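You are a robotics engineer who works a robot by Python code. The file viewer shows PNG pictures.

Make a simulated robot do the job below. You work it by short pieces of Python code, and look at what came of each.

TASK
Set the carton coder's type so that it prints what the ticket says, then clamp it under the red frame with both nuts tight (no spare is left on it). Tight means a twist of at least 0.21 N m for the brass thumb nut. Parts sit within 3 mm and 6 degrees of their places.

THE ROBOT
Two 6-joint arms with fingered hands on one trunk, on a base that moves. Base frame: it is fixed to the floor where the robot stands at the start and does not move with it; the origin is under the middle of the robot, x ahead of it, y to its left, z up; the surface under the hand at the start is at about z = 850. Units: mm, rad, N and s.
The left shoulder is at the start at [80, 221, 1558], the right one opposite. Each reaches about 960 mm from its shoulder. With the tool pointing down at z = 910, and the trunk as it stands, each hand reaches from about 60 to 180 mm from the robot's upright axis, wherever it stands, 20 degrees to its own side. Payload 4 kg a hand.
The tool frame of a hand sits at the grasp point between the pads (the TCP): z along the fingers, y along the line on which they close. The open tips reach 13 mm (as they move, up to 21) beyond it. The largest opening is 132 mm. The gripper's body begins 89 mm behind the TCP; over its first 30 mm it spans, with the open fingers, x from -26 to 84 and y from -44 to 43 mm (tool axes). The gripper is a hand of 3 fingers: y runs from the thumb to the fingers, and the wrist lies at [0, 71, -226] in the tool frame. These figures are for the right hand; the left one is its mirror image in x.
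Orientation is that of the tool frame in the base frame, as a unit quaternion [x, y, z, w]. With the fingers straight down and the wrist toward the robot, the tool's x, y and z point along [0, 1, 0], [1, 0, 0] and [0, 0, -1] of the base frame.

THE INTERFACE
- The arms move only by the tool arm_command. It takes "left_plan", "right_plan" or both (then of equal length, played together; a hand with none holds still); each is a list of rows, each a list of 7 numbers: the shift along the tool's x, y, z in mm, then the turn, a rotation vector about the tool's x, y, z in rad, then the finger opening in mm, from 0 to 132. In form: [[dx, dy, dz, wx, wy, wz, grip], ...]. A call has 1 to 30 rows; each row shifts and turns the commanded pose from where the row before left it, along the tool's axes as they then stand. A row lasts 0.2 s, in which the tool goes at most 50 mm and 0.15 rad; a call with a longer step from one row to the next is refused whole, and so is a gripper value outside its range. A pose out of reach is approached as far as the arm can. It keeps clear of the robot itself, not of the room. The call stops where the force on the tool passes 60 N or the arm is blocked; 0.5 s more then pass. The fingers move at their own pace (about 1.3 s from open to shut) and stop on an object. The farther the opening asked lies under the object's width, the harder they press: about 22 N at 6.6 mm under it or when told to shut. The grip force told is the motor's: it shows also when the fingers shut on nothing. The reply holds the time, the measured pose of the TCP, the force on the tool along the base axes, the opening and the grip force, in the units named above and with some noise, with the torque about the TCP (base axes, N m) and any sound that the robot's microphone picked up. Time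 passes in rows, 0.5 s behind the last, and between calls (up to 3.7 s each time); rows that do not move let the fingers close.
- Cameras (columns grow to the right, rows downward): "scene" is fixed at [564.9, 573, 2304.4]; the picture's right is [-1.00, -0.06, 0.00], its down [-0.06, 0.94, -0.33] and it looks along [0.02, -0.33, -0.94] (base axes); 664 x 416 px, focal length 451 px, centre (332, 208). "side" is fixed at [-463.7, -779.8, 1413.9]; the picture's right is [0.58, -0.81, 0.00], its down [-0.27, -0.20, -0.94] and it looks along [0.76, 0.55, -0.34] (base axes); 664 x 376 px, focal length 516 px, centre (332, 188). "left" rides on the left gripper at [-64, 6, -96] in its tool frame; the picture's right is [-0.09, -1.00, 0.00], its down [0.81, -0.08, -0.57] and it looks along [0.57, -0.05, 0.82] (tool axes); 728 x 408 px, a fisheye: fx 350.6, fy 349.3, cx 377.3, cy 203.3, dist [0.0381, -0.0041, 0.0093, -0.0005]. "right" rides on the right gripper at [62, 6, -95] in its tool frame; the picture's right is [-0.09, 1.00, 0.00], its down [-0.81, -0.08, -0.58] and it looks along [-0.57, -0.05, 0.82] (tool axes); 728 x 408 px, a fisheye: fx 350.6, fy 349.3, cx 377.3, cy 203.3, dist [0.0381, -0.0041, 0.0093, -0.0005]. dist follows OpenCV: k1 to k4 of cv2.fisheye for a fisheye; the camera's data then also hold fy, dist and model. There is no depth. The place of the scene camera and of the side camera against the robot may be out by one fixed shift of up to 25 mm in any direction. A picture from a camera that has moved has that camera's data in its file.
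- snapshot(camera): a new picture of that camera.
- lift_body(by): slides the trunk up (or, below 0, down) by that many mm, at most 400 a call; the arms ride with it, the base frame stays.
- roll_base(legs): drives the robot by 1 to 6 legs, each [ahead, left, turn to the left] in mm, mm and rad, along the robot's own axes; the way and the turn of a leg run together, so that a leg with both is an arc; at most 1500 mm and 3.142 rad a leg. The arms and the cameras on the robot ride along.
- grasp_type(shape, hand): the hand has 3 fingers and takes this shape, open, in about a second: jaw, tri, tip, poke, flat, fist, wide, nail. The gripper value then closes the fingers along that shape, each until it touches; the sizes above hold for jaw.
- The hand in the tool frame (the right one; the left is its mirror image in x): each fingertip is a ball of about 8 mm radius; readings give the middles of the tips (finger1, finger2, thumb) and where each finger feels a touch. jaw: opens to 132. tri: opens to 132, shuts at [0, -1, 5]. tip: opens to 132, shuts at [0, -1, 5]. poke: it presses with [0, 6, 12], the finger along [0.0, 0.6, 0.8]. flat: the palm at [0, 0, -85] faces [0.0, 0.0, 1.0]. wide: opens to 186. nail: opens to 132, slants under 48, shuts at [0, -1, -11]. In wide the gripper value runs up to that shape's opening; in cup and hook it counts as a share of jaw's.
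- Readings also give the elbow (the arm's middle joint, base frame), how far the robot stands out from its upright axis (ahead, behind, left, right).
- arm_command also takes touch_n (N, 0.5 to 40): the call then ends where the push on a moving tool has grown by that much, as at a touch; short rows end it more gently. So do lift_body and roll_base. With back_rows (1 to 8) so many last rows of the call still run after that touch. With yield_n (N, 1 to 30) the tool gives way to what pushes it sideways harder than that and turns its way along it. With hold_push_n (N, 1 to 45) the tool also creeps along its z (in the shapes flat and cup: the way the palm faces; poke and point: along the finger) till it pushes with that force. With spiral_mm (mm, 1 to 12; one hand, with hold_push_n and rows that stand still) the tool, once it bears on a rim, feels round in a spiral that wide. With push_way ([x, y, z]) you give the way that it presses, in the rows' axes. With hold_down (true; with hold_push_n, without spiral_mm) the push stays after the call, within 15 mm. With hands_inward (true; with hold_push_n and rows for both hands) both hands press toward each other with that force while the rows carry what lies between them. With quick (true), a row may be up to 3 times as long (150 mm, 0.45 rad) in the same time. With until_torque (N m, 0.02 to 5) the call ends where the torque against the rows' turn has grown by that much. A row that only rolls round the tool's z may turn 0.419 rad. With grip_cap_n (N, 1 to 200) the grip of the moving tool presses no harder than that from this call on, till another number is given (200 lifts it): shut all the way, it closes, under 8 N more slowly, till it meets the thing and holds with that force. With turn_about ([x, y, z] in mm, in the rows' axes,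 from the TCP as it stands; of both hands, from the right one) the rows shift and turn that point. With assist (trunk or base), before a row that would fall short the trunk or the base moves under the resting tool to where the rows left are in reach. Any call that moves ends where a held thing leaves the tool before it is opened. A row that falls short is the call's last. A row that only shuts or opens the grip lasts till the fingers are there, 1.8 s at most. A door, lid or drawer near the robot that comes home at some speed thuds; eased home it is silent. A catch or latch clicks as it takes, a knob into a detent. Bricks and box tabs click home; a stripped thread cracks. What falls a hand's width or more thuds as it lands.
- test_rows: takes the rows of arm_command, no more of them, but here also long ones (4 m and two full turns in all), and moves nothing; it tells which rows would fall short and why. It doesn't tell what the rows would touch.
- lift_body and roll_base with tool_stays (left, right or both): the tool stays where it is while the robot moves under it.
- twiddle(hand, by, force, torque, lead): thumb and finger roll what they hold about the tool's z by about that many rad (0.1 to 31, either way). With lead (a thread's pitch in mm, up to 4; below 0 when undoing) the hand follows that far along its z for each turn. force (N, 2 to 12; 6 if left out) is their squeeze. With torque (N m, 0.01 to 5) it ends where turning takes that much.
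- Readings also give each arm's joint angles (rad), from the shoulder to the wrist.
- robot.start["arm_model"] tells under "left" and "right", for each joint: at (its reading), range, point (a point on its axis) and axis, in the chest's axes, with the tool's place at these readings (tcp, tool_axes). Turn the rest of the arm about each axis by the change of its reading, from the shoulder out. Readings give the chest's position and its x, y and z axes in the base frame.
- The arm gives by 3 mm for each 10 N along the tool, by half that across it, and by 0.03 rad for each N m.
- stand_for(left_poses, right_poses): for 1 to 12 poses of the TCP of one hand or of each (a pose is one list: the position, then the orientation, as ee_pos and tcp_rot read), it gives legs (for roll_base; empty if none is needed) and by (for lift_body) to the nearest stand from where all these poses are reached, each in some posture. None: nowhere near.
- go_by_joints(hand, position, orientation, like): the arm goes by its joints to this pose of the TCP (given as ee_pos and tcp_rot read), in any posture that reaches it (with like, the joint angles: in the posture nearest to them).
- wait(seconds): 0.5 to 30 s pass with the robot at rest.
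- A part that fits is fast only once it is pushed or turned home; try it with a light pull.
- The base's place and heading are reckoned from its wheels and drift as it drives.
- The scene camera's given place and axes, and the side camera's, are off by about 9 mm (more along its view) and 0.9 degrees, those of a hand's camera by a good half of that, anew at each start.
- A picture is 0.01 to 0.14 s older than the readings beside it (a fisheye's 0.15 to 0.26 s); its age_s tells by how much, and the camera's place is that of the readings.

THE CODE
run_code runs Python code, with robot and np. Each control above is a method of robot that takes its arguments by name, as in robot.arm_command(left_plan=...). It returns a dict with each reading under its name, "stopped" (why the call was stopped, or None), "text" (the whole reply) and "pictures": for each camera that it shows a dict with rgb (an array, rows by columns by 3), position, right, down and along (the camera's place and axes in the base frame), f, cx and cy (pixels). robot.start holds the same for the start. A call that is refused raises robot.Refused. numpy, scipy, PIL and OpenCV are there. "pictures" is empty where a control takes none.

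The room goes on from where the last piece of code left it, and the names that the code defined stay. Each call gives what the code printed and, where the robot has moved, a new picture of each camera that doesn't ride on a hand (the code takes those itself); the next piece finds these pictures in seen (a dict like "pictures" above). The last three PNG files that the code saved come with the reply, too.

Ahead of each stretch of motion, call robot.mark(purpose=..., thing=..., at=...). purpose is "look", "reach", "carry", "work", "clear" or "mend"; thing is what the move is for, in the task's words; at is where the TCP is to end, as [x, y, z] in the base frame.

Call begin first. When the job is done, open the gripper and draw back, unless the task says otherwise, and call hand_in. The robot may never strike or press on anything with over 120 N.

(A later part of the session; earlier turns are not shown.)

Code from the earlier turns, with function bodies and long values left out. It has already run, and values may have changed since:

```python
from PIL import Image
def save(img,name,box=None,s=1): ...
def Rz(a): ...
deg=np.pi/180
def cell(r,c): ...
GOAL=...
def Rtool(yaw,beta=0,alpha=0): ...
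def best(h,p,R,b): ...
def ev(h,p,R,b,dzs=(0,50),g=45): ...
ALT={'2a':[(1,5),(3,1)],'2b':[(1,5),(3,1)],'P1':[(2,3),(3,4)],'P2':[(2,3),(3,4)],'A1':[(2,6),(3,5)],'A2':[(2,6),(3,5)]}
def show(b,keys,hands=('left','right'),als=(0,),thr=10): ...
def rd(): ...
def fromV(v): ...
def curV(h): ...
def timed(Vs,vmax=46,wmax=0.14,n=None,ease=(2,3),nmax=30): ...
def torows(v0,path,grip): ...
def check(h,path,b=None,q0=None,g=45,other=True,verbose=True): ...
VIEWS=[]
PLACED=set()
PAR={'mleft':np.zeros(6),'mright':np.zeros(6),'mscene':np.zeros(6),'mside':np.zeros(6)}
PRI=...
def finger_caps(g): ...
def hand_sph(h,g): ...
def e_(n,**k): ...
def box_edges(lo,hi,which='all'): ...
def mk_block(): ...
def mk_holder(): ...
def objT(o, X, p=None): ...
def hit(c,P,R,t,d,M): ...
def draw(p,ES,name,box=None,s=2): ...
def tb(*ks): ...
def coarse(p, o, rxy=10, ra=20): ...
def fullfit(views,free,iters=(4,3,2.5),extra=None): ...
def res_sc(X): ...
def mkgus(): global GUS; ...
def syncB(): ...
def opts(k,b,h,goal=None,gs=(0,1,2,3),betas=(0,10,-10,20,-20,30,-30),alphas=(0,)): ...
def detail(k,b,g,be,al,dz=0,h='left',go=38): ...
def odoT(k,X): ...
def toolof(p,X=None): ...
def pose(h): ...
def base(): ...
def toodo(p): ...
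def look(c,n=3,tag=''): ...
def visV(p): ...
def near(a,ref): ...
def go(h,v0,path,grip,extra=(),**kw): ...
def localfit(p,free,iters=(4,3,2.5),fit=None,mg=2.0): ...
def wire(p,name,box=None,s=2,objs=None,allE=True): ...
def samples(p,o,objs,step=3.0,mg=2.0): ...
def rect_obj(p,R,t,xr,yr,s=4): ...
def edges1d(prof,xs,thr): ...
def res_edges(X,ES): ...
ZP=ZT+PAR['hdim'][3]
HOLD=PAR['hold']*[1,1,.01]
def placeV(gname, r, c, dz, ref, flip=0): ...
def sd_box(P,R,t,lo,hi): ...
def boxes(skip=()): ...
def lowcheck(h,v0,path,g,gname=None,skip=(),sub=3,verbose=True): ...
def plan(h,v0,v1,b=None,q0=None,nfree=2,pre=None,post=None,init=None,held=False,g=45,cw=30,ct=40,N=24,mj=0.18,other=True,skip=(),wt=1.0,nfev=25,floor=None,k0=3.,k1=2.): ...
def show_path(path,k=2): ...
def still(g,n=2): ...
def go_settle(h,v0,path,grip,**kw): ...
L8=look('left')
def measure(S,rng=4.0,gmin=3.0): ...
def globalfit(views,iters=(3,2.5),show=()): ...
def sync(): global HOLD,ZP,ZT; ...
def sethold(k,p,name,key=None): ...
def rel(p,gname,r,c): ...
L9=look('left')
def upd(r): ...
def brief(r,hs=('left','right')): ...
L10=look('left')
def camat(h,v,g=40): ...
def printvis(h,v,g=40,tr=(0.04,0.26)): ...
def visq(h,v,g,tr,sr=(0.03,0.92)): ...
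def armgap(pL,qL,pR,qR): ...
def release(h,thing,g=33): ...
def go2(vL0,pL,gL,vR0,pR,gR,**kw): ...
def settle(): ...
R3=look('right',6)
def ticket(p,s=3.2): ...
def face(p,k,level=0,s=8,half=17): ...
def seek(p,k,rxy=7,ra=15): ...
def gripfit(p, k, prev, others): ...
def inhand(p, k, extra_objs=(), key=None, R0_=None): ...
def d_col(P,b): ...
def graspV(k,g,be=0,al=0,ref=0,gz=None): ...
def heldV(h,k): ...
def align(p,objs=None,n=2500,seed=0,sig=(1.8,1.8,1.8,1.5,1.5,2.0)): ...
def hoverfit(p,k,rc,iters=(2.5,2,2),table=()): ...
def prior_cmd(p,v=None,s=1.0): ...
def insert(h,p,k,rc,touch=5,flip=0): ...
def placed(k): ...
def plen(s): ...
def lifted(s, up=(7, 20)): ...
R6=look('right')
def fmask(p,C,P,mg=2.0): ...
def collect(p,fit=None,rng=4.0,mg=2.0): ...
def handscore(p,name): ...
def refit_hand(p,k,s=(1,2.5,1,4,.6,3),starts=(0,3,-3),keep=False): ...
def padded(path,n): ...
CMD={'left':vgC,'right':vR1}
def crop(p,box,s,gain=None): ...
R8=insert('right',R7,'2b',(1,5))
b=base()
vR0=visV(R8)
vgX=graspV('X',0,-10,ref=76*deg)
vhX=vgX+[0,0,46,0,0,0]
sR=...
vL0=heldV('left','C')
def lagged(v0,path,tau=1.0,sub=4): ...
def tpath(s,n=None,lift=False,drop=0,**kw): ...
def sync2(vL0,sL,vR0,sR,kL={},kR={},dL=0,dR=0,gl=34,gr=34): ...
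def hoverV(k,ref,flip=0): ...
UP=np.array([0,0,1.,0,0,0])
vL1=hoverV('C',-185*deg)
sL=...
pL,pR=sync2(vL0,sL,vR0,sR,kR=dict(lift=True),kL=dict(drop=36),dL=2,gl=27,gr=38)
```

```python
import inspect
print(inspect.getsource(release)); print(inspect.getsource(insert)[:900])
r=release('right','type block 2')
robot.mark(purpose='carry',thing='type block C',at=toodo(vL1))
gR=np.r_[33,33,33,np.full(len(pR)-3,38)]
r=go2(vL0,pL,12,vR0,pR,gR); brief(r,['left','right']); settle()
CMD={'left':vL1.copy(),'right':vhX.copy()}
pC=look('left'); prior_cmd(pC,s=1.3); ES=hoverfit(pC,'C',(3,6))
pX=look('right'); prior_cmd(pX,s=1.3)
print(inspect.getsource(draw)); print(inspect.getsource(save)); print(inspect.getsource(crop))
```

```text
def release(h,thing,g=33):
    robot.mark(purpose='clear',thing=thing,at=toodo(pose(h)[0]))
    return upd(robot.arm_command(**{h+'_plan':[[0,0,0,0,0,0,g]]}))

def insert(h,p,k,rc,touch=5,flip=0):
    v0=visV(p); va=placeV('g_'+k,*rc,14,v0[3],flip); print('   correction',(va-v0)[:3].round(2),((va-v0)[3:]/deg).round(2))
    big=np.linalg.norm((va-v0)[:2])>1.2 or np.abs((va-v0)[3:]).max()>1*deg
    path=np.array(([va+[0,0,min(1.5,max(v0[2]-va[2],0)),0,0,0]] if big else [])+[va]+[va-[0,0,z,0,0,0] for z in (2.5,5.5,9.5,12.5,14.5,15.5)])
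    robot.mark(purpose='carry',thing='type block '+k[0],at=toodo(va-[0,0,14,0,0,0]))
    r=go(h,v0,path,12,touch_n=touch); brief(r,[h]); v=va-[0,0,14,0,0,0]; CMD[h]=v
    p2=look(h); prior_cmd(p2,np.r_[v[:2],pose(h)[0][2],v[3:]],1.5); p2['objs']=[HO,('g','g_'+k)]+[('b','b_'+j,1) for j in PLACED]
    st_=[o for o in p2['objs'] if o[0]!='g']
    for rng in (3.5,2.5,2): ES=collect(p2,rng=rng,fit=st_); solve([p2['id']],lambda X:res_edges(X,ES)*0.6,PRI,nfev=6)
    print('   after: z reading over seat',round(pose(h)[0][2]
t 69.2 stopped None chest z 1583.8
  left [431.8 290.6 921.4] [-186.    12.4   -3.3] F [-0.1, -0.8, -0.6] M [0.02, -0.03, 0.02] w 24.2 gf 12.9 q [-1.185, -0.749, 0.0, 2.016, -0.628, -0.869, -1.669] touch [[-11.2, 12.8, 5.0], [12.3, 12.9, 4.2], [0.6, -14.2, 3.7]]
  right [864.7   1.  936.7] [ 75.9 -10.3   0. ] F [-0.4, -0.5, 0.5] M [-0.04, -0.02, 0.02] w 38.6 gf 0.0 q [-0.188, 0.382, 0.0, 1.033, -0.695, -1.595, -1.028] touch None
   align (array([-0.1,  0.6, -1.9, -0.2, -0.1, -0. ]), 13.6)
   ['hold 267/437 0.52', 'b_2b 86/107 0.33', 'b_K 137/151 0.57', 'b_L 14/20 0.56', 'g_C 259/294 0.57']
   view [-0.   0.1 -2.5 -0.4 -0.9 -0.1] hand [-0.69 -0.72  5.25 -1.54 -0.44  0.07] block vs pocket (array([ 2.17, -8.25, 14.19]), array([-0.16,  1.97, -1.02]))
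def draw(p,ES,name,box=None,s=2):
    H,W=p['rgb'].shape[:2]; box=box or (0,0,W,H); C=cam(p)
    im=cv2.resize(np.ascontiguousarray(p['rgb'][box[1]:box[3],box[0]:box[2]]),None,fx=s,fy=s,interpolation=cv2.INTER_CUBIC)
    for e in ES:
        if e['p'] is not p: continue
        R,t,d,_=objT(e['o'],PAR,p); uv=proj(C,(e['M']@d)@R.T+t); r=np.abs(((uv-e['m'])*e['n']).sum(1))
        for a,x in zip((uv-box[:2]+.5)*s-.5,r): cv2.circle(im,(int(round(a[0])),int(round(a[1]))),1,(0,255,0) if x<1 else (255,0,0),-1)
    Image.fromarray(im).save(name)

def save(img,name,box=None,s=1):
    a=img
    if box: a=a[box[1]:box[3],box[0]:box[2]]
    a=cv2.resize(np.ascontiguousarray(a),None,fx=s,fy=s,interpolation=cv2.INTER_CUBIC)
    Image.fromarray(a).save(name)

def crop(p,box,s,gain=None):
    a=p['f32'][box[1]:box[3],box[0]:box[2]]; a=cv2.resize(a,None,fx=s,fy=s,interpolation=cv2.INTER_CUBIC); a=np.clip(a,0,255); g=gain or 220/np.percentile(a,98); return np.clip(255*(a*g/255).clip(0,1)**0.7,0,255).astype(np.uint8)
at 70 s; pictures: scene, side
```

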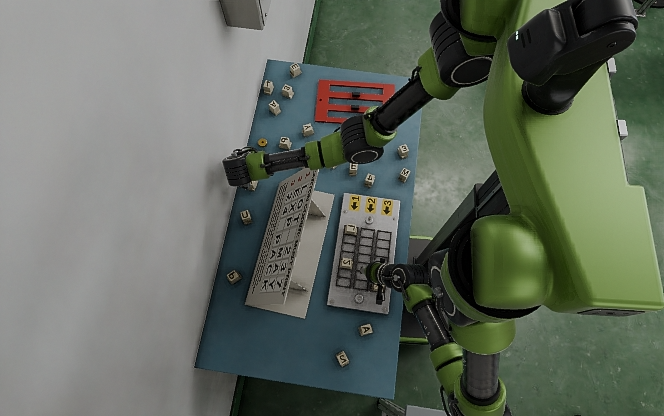

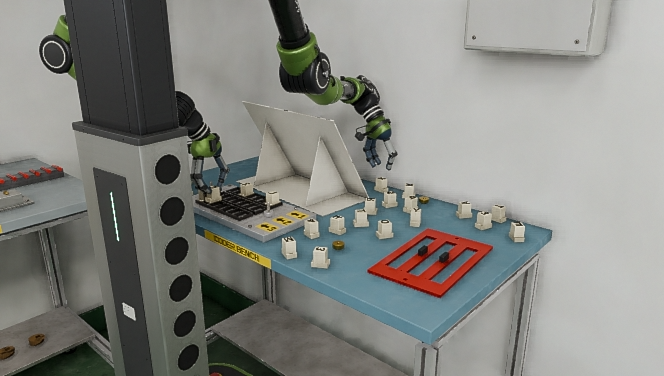

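```python
print(curV('left').round(2), visV(pC).round(2), vL1.round(2)); print(curV('right').round(2), vhX.round(2))
draw(pC,ES,'a.png',s=2); save(crop(pX,(0,0,728,408),2),'b.png')
print(cell(3,6), placeV('g_C',3,6,14,vL1[3]))
```

```text
[ 4.3194e+02  2.9050e+02  9.2120e+02 -3.2500e+00  2.2000e-01 -6.0000e-02] [ 4.2994e+02  2.8984e+02  9.1796e+02 -3.2500e+00  2.2000e-01 -5.0000e-02] [ 4.2821e+02  2.9513e+02  9.2014e+02 -3.2400e+00  2.1000e-01 -7.0000e-02]
[ 8.6538e+02 -1.3400e+00  9.3890e+02  1.3300e+00 -1.8000e-01  0.0000e+00] [ 8.6458e+02  1.8000e-01  9.3291e+02  1.3200e+00 -1.7000e-01  0.0000e+00]
[427.91001088 297.7712019  868.47562456] [ 4.27335851e+02  2.98273592e+02  9.17766236e+02 -3.23580030e+00
  2.13840516e-01 -1.97305706e-02]
at 70 s; pictures: a.png, b.png
```

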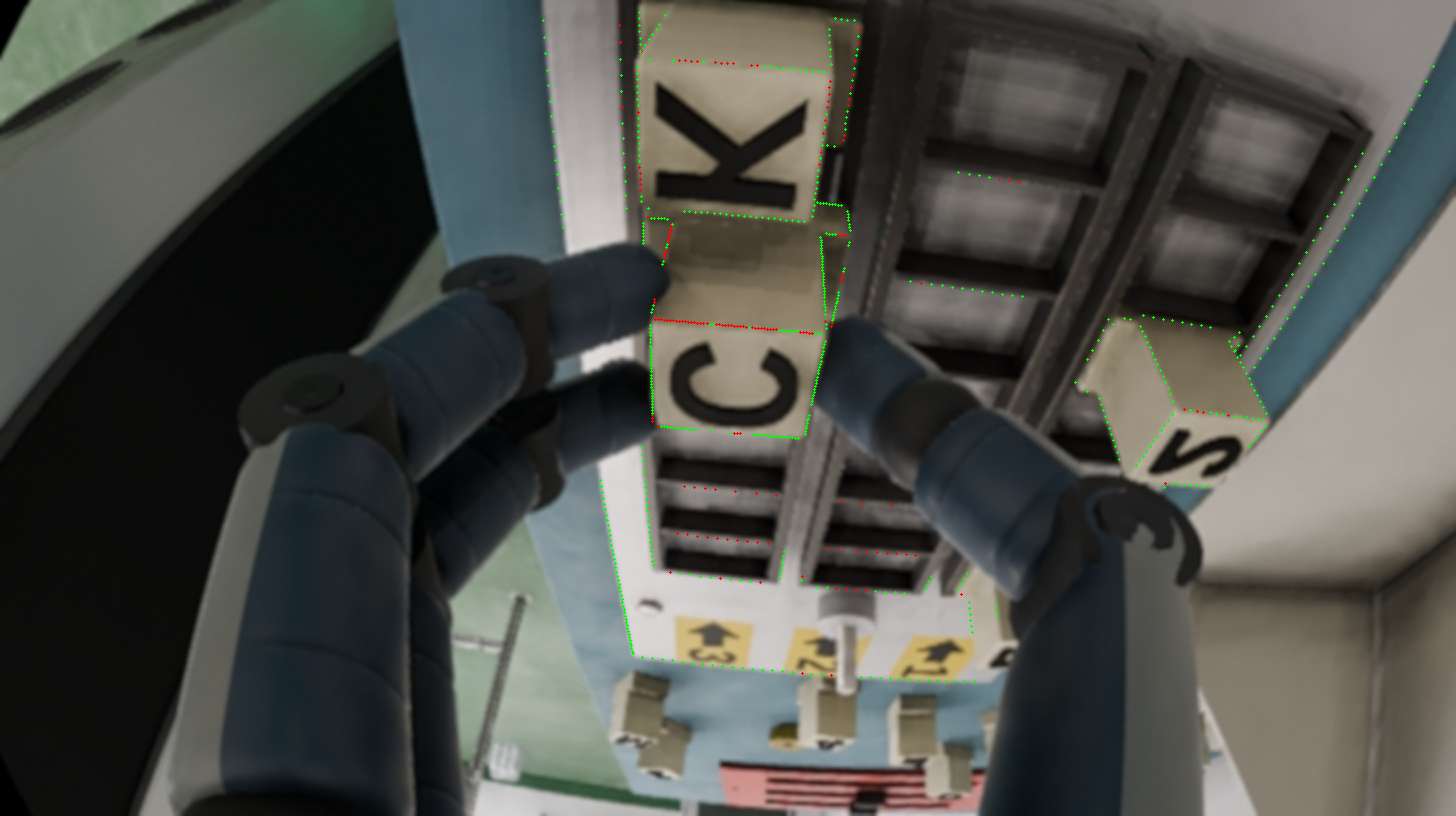

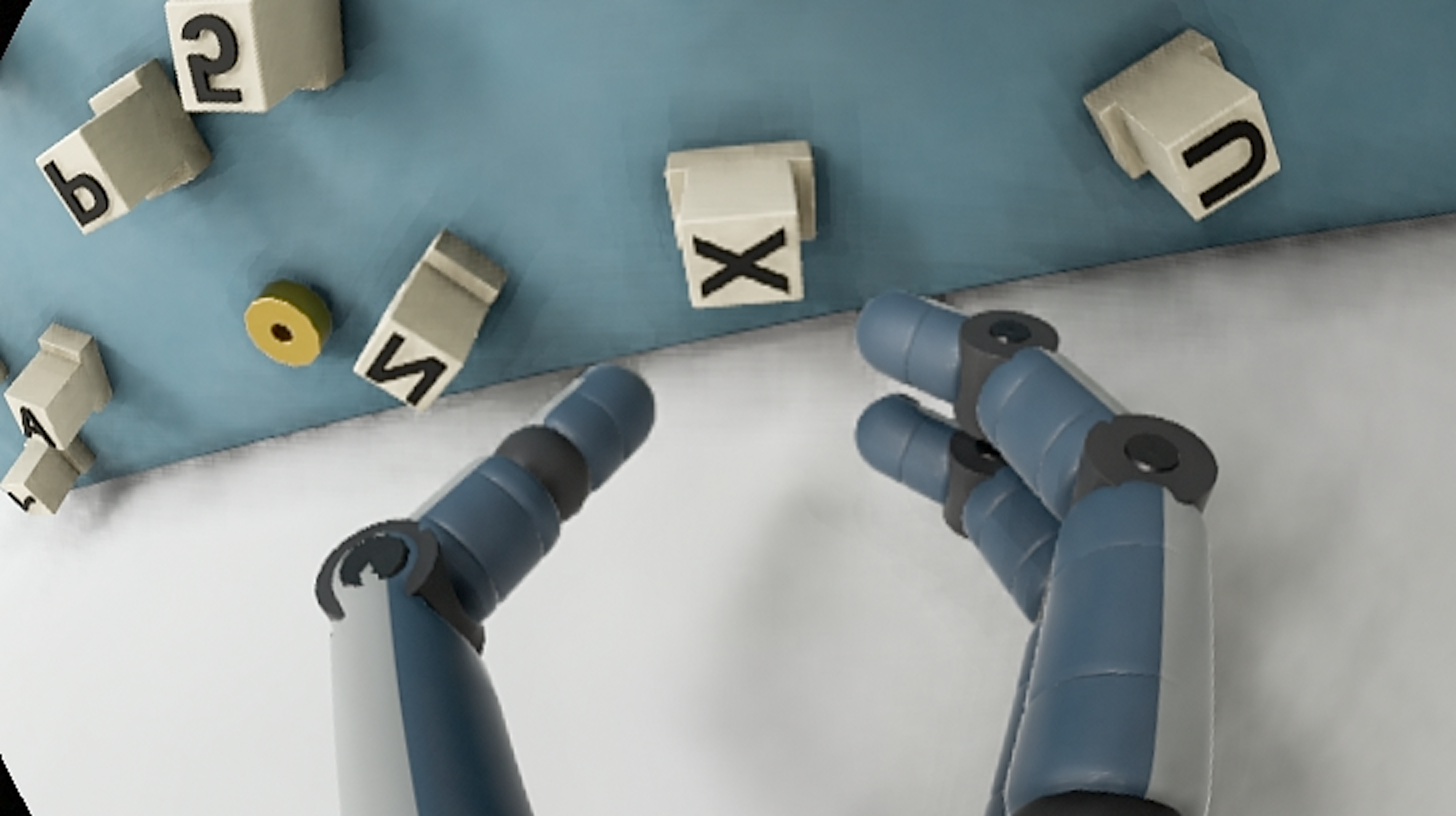

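```python
prior_cmd(pC,curV('left'),s=1.6); ES=hoverfit(pC,'C',(3,6),iters=(3,2.5,2))
draw(pC,ES,'a.png',box=(290,0,470,240),s=5)
prior_cmd(pX,curV('right'),s=1.6)
for k in ['X','U','N','s5','P1']: seek(pX,k)
print(PAR['b_X'])
```

```text
align (array([ 0.1, -0.1, -2.1,  0.2, -0.3, -0. ]), 14.7)
   ['hold 264/435 0.51', 'b_2b 85/106 0.35', 'b_K 136/151 0.52', 'b_L 14/20 0.52', 'g_C 258/294 0.56']
   view [-0.1 -0.  -2.6 -0.4 -1.2 -0.1] hand [-0.7  -0.72  5.23 -1.56 -0.44  0.02] block vs pocket (array([ 2.13, -8.32, 14.13]), array([-0.16,  1.95, -0.99]))
   X score 0.68 shift [-2.  -4.5  0. ]
   U score 0.66 shift [0.5 0.5 0. ]
   N score 0.59 shift [-0.8 -5.8  0. ]
   s5 score 0.66 shift [-2.  -5.8  0. ]
   P1 score 0.57 shift [-2. -7.  0.]
[863.4093465   -4.21991699 132.46006858]
at 70 s; pictures: a.png
```

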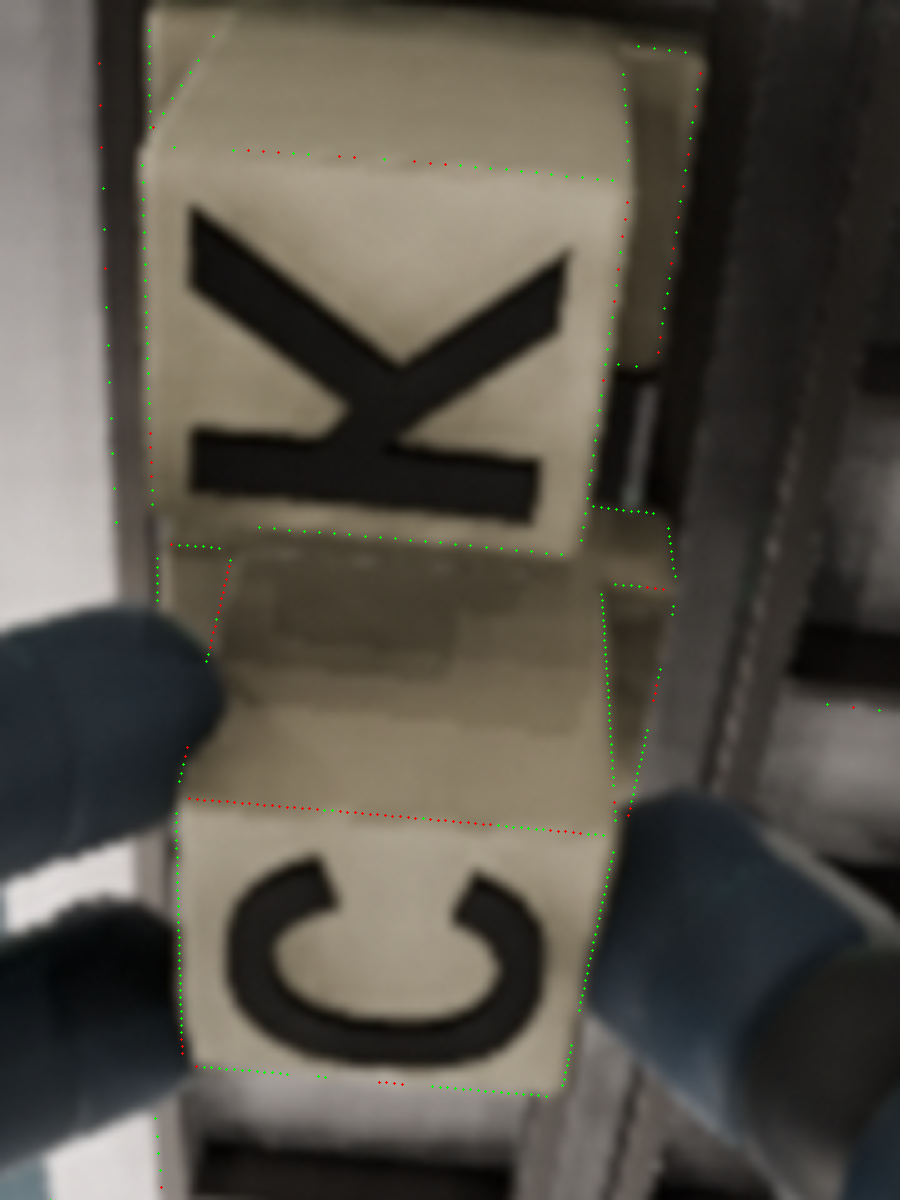

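```python
pC2=insert('left',pC,'C',(3,6))
pX['objs']=tb('X','U','N','s5','P1'); ES,sd=localfit(pX,['b_X','b_U','b_N','b_s5','b_P1']); print(PAR['b_X'],PAR['b_N'],PAR['b_U']); syncB()
draw(pX,ES,'a.png',s=2); save(crop(pC2,(200,0,600,300),3),'b.png')
```

```text
correction [-2.55  8.5  -0.13] [ 0.57 -0.17  2.  ]
t 72.3 stopped stopped in row 8 (left hand): the force on the tool changed by as much as was asked; the commanded pose now lies on the row's line, as far along as the tool got chest z 1583.8
  left [429.4 298.1 908.4] [-185.1   12.3   -1.6] F [-0.5, 0.2, 1.0] M [0.02, 0.01, -0.02] w 24.4 gf 11.7 q [-1.272, -0.754, 0.0, 1.969, -0.724, -0.89, -1.506] touch [[-11.9, 13.0, 4.3], [12.1, 13.1, 3.6], [-0.4, -14.3, 4.5]]
   after: z reading over seat 4.7 block vs pocket (array([ 0.17, -0.87,  0.48]), array([-0.57,  0.13,  0.36])) px 0.48
    ('b', 'b_X', 0) 125 / 127 median px 0.45 inl 0.94
    ('b', 'b_U', 0) 126 / 138 median px 0.42 inl 0.87
    ('b', 'b_N', 0) 113 / 114 median px 0.47 inl 0.88
    ('b', 'b_s5', 0) 66 / 71 median px 0.16 inl 1.0
    ('b', 'b_P1', 0) 105 / 112 median px 0.41 inl 0.93
[863.84875211  -3.90581669 131.94921337] [ 861.44431558 -105.85302809  200.77778688] [869.3850469  118.02936351 195.1256919 ]
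at 72 s; pictures: scene, side, a.png, b.png
```

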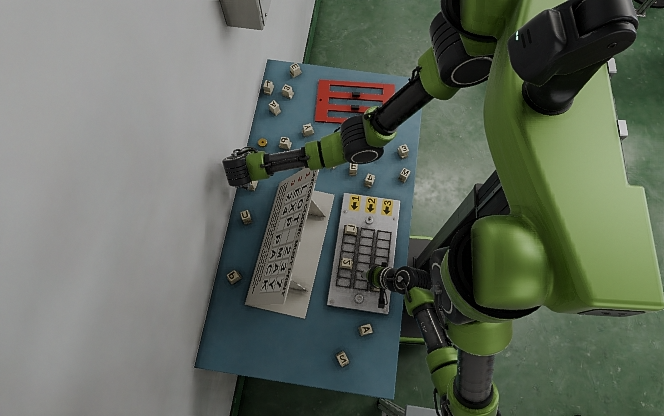

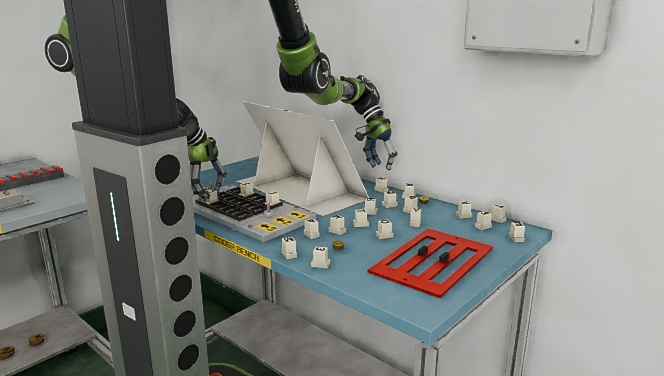

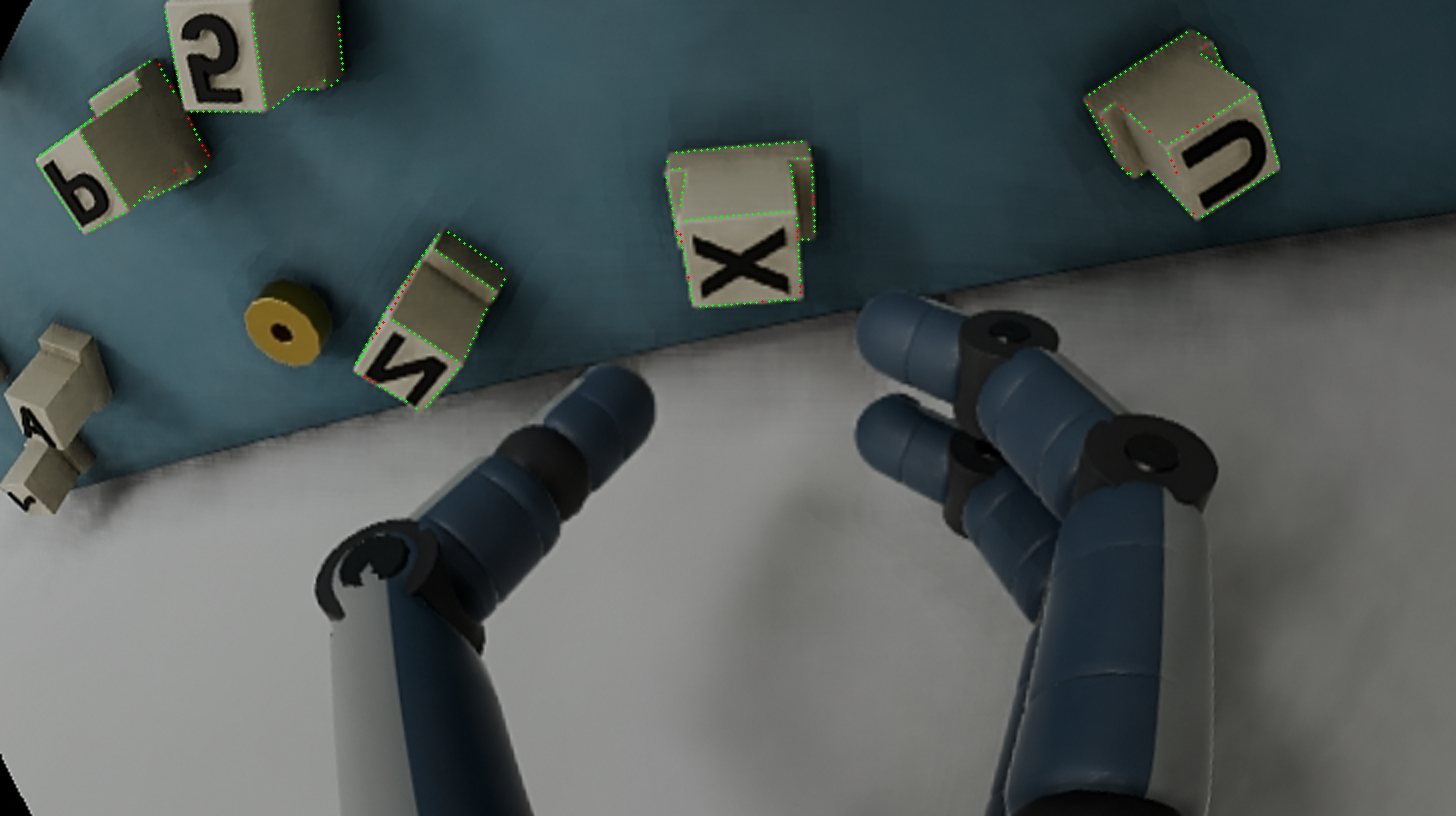

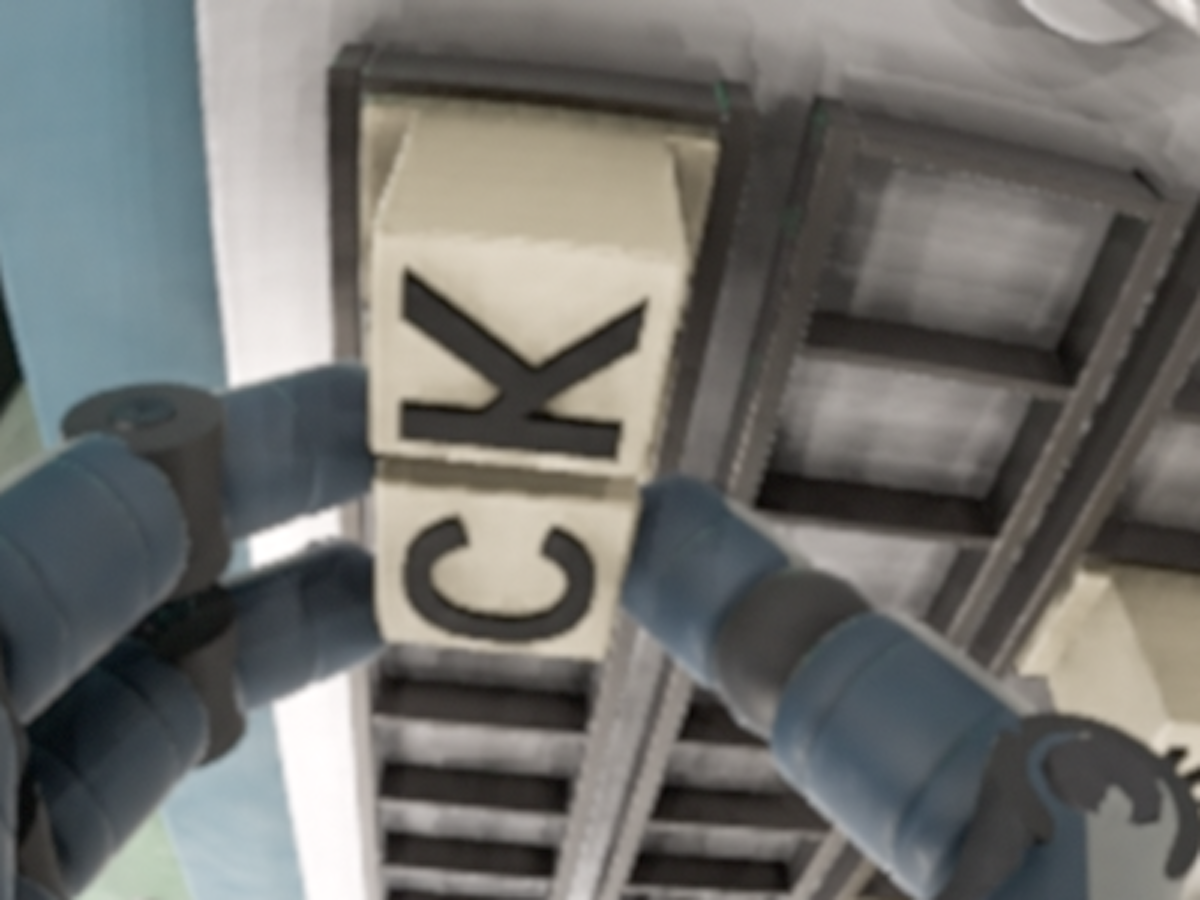

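```python
placed('C')
for k in ['X','U','N','s5','P1']: PRI['b_'+k]=(PAR['b_'+k].copy(),np.array([4,4,8.]))
ES,sd=localfit(pX,[pX['id'],'b_X','b_U','b_N','b_s5','b_P1']); print(PAR[pX['id']].round(2),visV(pX).round(2),PAR['b_X'].round(2)); syncB()
f=face(pX,'X',s=20,half=16); Image.fromarray(np.hstack([f,f[::-1,::-1]])).save('a.png')
gq=f.astype(float).mean(2); th=gq<110
for row in range(80,560,30): 
    xs=np.where(th[row,90:550])[0]; print(row,(xs.min()+90,xs.max()+90,xs.max()-xs.min()) if len(xs) else None)
```

```text
('b', 'b_X', 0) 127 / 128 median px 0.22 inl 0.97
    ('b', 'b_U', 0) 129 / 139 median px 0.16 inl 0.9
    ('b', 'b_N', 0) 115 / 116 median px 0.19 inl 0.95
    ('b', 'b_s5', 0) 66 / 71 median px 0.28 inl 0.92
    ('b', 'b_P1', 0) 105 / 111 median px 0.19 inl 1.0
[ 0.33 -1.44 -0.01  0.08  1.1   0.33] [ 8.6572e+02 -1.9000e+00  9.3676e+02  1.3300e+00 -1.7000e-01 -0.0000e+00] [862.86  -3.9  132.17]
80 None
110 (np.int64(168), np.int64(527), np.int64(359))
140 (np.int64(164), np.int64(512), np.int64(348))
170 (np.int64(186), np.int64(496), np.int64(310))
200 (np.int64(204), np.int64(480), np.int64(276))
230 (np.int64(220), np.int64(465), np.int64(245))
260 (np.int64(239), np.int64(446), np.int64(207))
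290 (np.int64(254), np.int64(426), np.int64(172))
320 (np.int64(273), np.int64(409), np.int64(136))
350 (np.int64(266), np.int64(414), np.int64(148))
380 (np.int64(247), np.int64(431), np.int64(184))
410 (np.int64(230), np.int64(447), np.int64(217))
440 (np.int64(210), np.int64(466), np.int64(256))
470 (np.int64(191), np.int64(481), np.int64(290))
500 (np.int64(175), np.int64(498), np.int64(323))
530 (np.int64(163), np.int64(510), np.int64(347))
at 72 s; pictures: a.png
```

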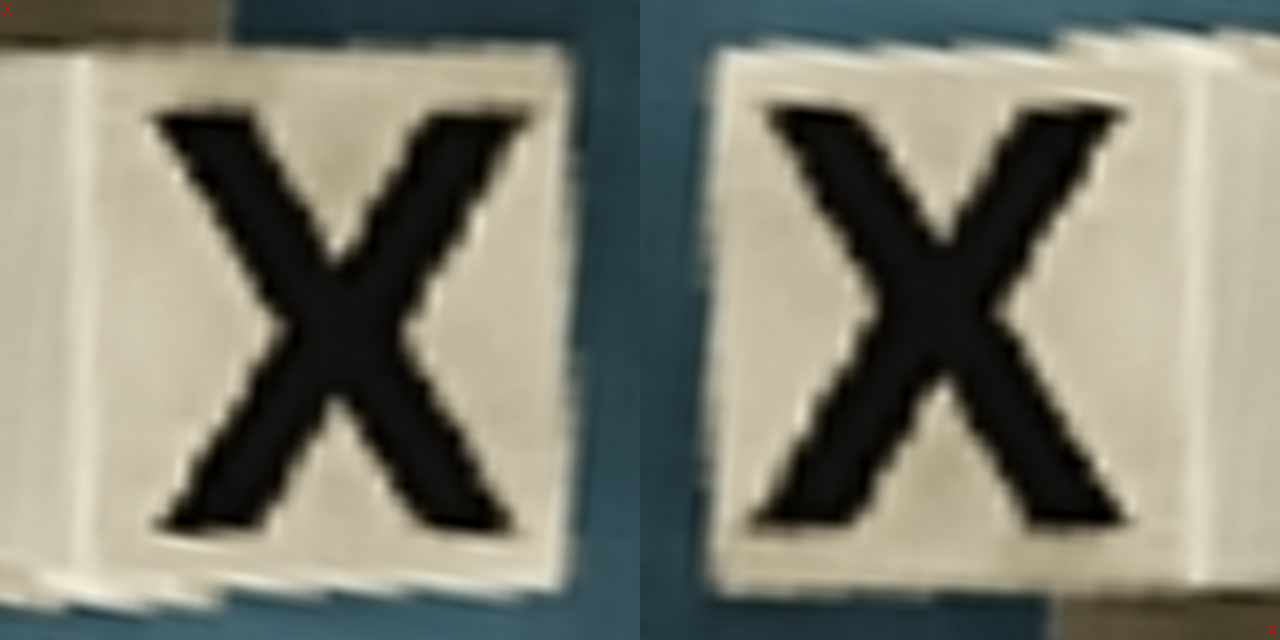

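```python
PAR['b_X'][2]-=np.pi*100; PRI['b_X']=(PAR['b_X'].copy(),np.array([1,1,2.])); syncB()
b=base(); print(np.round(b,2))
print(ALT)
show(b,['X','A2','P2','2a','4','M','3','O','T','P1','Y'],thr=5)
ims=[]
for k in ['M','4','3']:
    for nm in ['L8','L9','L10']:
        try:
            p=[v for v in VIEWS if v['id'].endswith(nm) or v['id']==nm][0]
        except Exception as e:
            print(e); break
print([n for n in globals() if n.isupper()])
```

```text
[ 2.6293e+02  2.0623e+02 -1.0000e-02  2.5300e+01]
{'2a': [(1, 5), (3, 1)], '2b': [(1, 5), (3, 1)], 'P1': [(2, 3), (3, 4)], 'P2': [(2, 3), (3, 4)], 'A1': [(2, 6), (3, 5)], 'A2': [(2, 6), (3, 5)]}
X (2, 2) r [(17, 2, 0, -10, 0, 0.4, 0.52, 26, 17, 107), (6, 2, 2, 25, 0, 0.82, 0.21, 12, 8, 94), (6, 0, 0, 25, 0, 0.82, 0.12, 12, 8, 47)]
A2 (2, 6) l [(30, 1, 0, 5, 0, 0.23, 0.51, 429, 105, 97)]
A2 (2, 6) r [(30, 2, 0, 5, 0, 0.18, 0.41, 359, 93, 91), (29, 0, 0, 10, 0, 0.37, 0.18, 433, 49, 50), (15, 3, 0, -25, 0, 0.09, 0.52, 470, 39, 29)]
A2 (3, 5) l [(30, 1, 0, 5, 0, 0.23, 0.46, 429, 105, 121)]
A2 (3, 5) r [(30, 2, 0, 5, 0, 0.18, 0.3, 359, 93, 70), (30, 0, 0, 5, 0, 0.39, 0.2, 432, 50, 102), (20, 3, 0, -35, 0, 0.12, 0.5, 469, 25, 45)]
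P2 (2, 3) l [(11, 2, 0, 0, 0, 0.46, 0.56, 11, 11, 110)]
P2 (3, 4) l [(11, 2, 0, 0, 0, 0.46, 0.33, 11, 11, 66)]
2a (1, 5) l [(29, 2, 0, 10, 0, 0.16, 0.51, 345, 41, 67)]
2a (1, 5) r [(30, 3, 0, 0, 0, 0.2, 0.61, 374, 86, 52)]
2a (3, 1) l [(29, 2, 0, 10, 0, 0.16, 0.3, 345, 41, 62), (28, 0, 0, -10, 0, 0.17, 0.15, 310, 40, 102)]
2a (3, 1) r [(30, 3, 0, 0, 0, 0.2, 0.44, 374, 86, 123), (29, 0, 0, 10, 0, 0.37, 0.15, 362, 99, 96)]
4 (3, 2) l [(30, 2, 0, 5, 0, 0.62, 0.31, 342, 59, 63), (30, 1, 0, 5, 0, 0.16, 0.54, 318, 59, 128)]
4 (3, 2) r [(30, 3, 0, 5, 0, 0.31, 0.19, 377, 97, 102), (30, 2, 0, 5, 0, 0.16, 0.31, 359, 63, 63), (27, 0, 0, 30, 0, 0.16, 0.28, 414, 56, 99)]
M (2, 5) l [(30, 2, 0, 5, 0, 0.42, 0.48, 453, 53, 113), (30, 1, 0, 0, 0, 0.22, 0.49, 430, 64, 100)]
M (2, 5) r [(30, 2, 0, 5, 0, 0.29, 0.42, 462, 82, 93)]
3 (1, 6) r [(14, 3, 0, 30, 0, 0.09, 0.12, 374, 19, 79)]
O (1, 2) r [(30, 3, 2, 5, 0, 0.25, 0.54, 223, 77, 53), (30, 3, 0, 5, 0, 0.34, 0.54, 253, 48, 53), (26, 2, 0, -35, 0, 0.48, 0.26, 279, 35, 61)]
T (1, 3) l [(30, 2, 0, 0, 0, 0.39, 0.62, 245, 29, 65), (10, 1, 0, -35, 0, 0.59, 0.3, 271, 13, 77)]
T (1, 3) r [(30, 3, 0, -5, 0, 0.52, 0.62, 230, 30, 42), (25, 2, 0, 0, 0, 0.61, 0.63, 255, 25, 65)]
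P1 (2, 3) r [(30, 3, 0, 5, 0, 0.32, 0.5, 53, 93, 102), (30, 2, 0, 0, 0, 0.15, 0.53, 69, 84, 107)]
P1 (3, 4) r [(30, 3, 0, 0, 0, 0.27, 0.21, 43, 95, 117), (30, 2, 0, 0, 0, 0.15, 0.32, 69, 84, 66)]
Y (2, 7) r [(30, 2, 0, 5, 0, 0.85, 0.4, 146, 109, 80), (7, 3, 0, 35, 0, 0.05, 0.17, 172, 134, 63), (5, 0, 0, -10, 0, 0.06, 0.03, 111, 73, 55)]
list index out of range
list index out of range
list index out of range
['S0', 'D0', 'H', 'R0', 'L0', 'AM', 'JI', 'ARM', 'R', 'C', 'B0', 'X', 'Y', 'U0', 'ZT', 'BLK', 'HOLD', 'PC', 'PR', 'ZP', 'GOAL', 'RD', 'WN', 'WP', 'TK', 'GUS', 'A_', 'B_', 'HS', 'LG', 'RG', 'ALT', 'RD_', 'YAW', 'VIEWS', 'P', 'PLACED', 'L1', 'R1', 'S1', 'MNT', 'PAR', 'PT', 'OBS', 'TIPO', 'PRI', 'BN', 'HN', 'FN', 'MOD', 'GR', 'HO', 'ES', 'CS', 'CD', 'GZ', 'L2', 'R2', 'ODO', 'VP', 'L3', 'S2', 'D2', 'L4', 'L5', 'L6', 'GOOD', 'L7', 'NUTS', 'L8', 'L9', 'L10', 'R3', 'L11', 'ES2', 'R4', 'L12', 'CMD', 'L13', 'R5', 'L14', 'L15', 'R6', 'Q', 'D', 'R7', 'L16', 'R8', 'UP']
at 72 s; pictures: none, as the robot has not moved
```

```python
print(UP)
def qof(h,v,b=None):
    o=best(h,*fromV(v),b or base()); return None if o is None else o[1]
def gapv(vL,vR):
    qL=qof('left',vL); qR=qof('right',vR)
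    if qL is None or qR is None: return None
    return armgap([vL],[qL],[vR],[qR])
for nmL,vL in [('P2',graspV('P2',2,0,0)),('P2hov',graspV('P2',2,0,0)+UP*46),('2a g2',graspV('2a',2,10,0)+UP*46),('2a g0',graspV('2a',0,-10,0)+UP*46),('4',graspV('4',2,5,0)+UP*46)]:
    for nmR,vR in [('A2 g2',graspV('A2',2,5,0)),('A2 g0',graspV('A2',0,5,0)),('A2 g0 15',graspV('A2',0,15,0)),('35 g2',np.r_[cell(3,5)+[0,0,52],HOLD[2]+np.pi,5*deg,0]),('35 g0',np.r_[cell(3,5)+[0,0,52],HOLD[2],5*deg,0]),('22',np.r_[cell(2,2)+[0,0,52],HOLD[2]+np.pi,-10*deg,0])]:
        print(nmL,nmR,gapv(vL,vR))
ims=[np.hstack([face(p,k,s=8) for p in (L8,L9,L10)]) for k in ['M','4','3']]
Image.fromarray(np.vstack(ims)).save('a.png')
```

```text
[0. 0. 1. 0. 0. 0.]
P2 A2 g2 8.0
P2 A2 g0 87.0
P2 A2 g0 15 78.0
P2 35 g2 87.0
P2 35 g0 44.0
P2 22 151.0
P2hov A2 g2 -6.0
P2hov A2 g0 65.0
P2hov A2 g0 15 59.0
P2hov 35 g2 68.0
P2hov 35 g0 37.0
P2hov 22 144.0
2a g2 A2 g2 20.0
2a g2 A2 g0 -42.0
2a g2 A2 g0 15 -44.0
2a g2 35 g2 -1.0
2a g2 35 g0 104.0
2a g2 22 131.0
2a g0 A2 g2 -43.0
2a g0 A2 g0 -48.0
2a g0 A2 g0 15 -50.0
2a g0 35 g2 31.0
2a g0 35 g0 111.0
2a g0 22 165.0
4 A2 g2 -60.0
4 A2 g0 -49.0
4 A2 g0 15 -66.0
4 35 g2 -53.0
4 35 g0 -62.0
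4 22 -36.0
at 72 s; pictures: a.png
```

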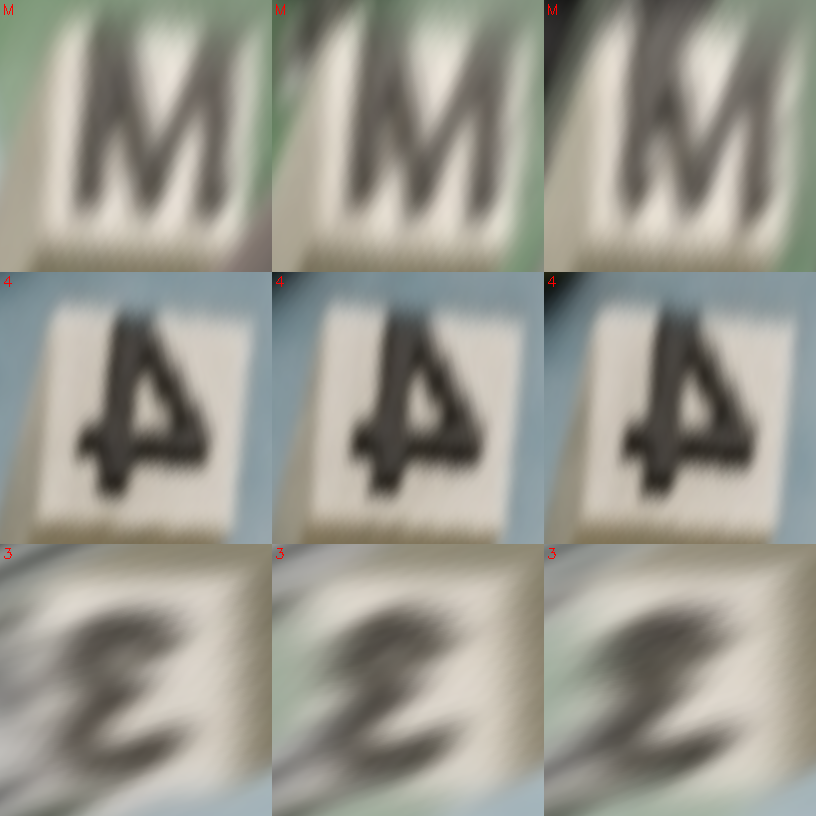

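```python
def graspPath(v0,vG):
    d=vG-v0; out=[]
    for fz,fl in ((.15,.45),(.45,.85),(.78,1),(.95,1),(1,1)):
        v=v0+d*fl; v[2]=v0[2]+d[2]*fz; out.append(v)
    return np.array(out)
def grasp(h,p,k,g,be,al,op=38,dry=False):
    v0=visV(p); vG=graspV(k,g,be,al,v0[3]); path=graspPath(v0,vG); print('   to grasp',(vG-v0)[:3].round(1),((vG-v0)[3:]/deg).round(1))
    if dry:
        check(h,path,g=op); lowcheck(h,v0,path,op); return
    robot.mark(purpose='reach',thing='type block '+k[0],at=toodo(vG))
    r=go(h,v0,path,op,extra=[[0,0,0,0,0,0,op],[0,0,0,0,0,0,12]],grip_cap_n=12); brief(r,[h]); CMD[h]=vG; return r
grasp('right',pX,'X',2,-10,0,dry=True)
```

```text
to grasp [ -3.7  -2.1 -49.8] [-0.3 -0.   0. ]
right rows 5 joint margins [1.68 1.53 0.76 2.16 0.42 1.98] max dq [0.   0.02 0.09 0.   0.05 0.04] 
  clear wall/ticket/column/table/other [ 26.  17. 154.  21. 254.] at [0 4 0 4 0] q end [-0.18  0.44  0.    0.8  -0.7  -1.46 -0.92]
  near: {('hand', 'X'): (5.3, 5.0)}
at 72 s; pictures: none, as the robot has not moved
```

```python
r=grasp('right',pX,'X',2,-10,0)
pX2=look('right'); prior_cmd(pX2,s=1.0); ES=inhand(pX2,'X'); draw(pX2,ES,'a.png',box=(230,60,530,300),s=3)
```

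```text
to grasp [ -3.7  -2.1 -49.8] [-0.3 -0.   0. ]
t 74.7 stopped None chest z 1583.8
  right [860.6  -2.8 889. ] [ 76.  -10.2   0. ] F [0.06, -0.01, 0.34] M [-0.01, 0.03, -0.02] w 24.9 gf 12.3 q [-0.185, 0.436, 0.0, 0.799, -0.702, -1.454, -0.915] touch [[11.8, 15.5, 4.8], [-10.8, 13.9, 5.8], [-0.1, -13.0, 3.1]]
    ('g', 'g_X') 284 / 317 median px 0.3 inl 0.91
   in hand X [-0.34  0.17  7.86  2.94  0.35  0.82] from [0.34 0.3  6.41]
at 75 s; pictures: scene, side, a.png
```

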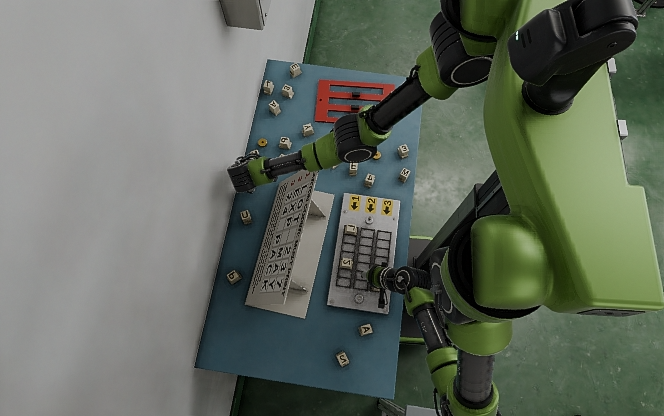

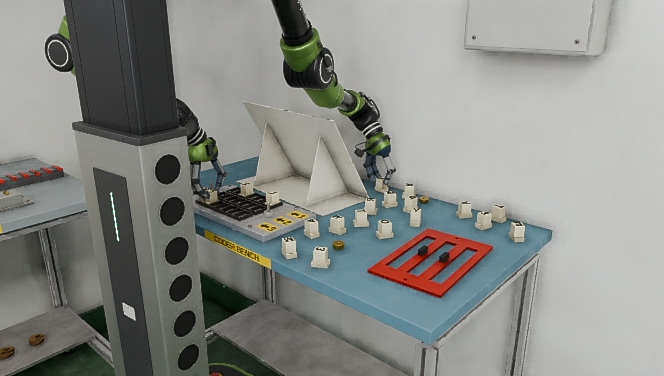

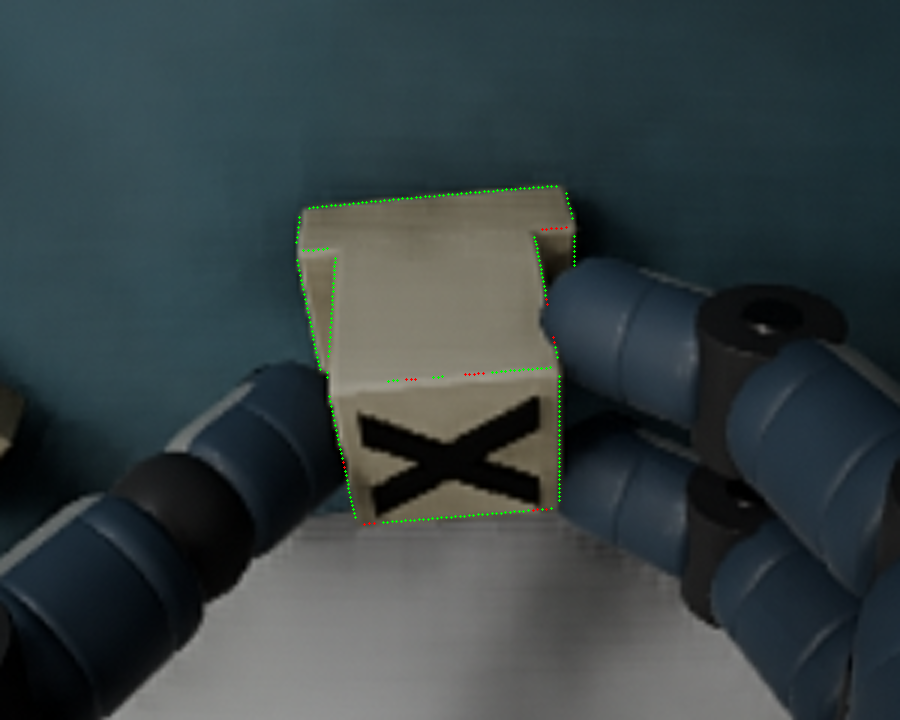

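```python
def hoverV(k,ref,flip=0,off0=6,dz=20):
    r_,c=GOAL[k]; occ={GOAL[j] for j in PLACED}; a,b_=(r_,c+1) in occ,(r_,c-1) in occ
    v=placeV('g_'+k,r_,c,47 if (a and b_) else dz,ref,flip); v[:3]+=Rz(HOLD[2])@[0,off0*(int(b_)-int(a)),0]; return v
vR0=heldV('right','X'); vR1=hoverV('X',np.pi); print(vR0.round(2),vR1.round(2))
init=[[790,-70,1000,1.6,-.1,0],[640,-90,1000,2.1,-.1,0],[500,-20,970,2.6,-.12,0],[475,140,965,2.95,-.15,0]]
sR=plan('right',vR0,vR1,pre=[0,0,55],post=[0,0,45],init=init,held=True,g=28,other=False,floor=ZP+56)
vL0=CMD['left'].copy(); vL0[2]=pose('left')[0][2]-3
for be,al in [(0,0),(3,0),(5,0),(-3,0),(0,-4),(0,4),(5,-4),(5,4)]:
    print(be,al,detail('P2',base(),2,be,al),detail('P2',base(),2,be,al,dz=46))
```

```text
[ 8.6203e+02 -4.0000e+00  8.8822e+02  1.3200e+00 -1.7000e-01  0.0000e+00] [ 4.7127e+02  1.7940e+02  9.2614e+02  3.0500e+00 -1.8000e-01 -3.0000e-02]
0 0 (np.float64(0.79), array([-0.3 ,  0.43,  0.  ,  0.83, -0.72, -0.97, -1.81]), 12, 24, 11, 44, 54) (np.float64(0.9), array([-0.3 ,  0.37,  0.  ,  1.06, -0.65, -1.1 , -1.94]), 12, 24, 28, 44, 54)
3 0 (np.float64(0.85), array([-0.29,  0.39,  0.  ,  0.88, -0.69, -0.94, -1.81]), 14, 24, 5, 43, 54) (np.float64(0.94), array([-0.29,  0.34,  0.  ,  1.11, -0.62, -1.07, -1.94]), 14, 24, 25, 43, 54)
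5 0 (np.float64(0.88), array([-0.28,  0.37,  0.  ,  0.92, -0.68, -0.91, -1.81]), 15, 24, 0, 43, 54) (np.float64(0.96), array([-0.28,  0.32,  0.  ,  1.14, -0.61, -1.05, -1.93]), 15, 24, 22, 43, 54)
-3 0 (np.float64(0.71), array([-0.31,  0.47,  0.  ,  0.75, -0.74, -0.99, -1.8 ]), 9, 36, 18, 45, 54) (np.float64(0.88), array([-0.31,  0.4 ,  0.  ,  1.  , -0.67, -1.13, -1.94]), 9, 36, 31, 45, 54)
0 -4 (np.float64(0.76), array([-0.27,  0.46,  0.  ,  0.79, -0.63, -0.97, -1.88]), 8, 36, 19, 45, 54) (np.float64(0.89), array([-0.27,  0.39,  0.  ,  1.03, -0.57, -1.11, -2.  ]), 8, 36, 33, 45, 54)
0 4 (np.float64(0.81), array([-0.33,  0.4 ,  0.  ,  0.85, -0.8 , -0.97, -1.74]), 14, 24, 4, 43, 54) (np.float64(0.91), array([-0.33,  0.35,  0.  ,  1.08, -0.73, -1.09, -1.88]), 14, 24, 23, 43, 54)
5 -4 (np.float64(0.86), array([-0.25,  0.39,  0.  ,  0.89, -0.58, -0.92, -1.89]), 12, 24, 8, 44, 54) (np.float64(0.95), array([-0.25,  0.34,  0.  ,  1.11, -0.52, -1.06, -1.99]), 12, 24, 28, 44, 54)
5 4 (np.float64(0.9), array([-0.31,  0.34,  0.  ,  0.93, -0.77, -0.91, -1.73]), 17, 24, -7, 43, 54) (np.float64(0.97), array([-0.31,  0.29,  0.  ,  1.15, -0.7 , -1.03, -1.86]), 17, 24, 16, 43, 54)
at 75 s; pictures: none, as the robot has not moved
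```

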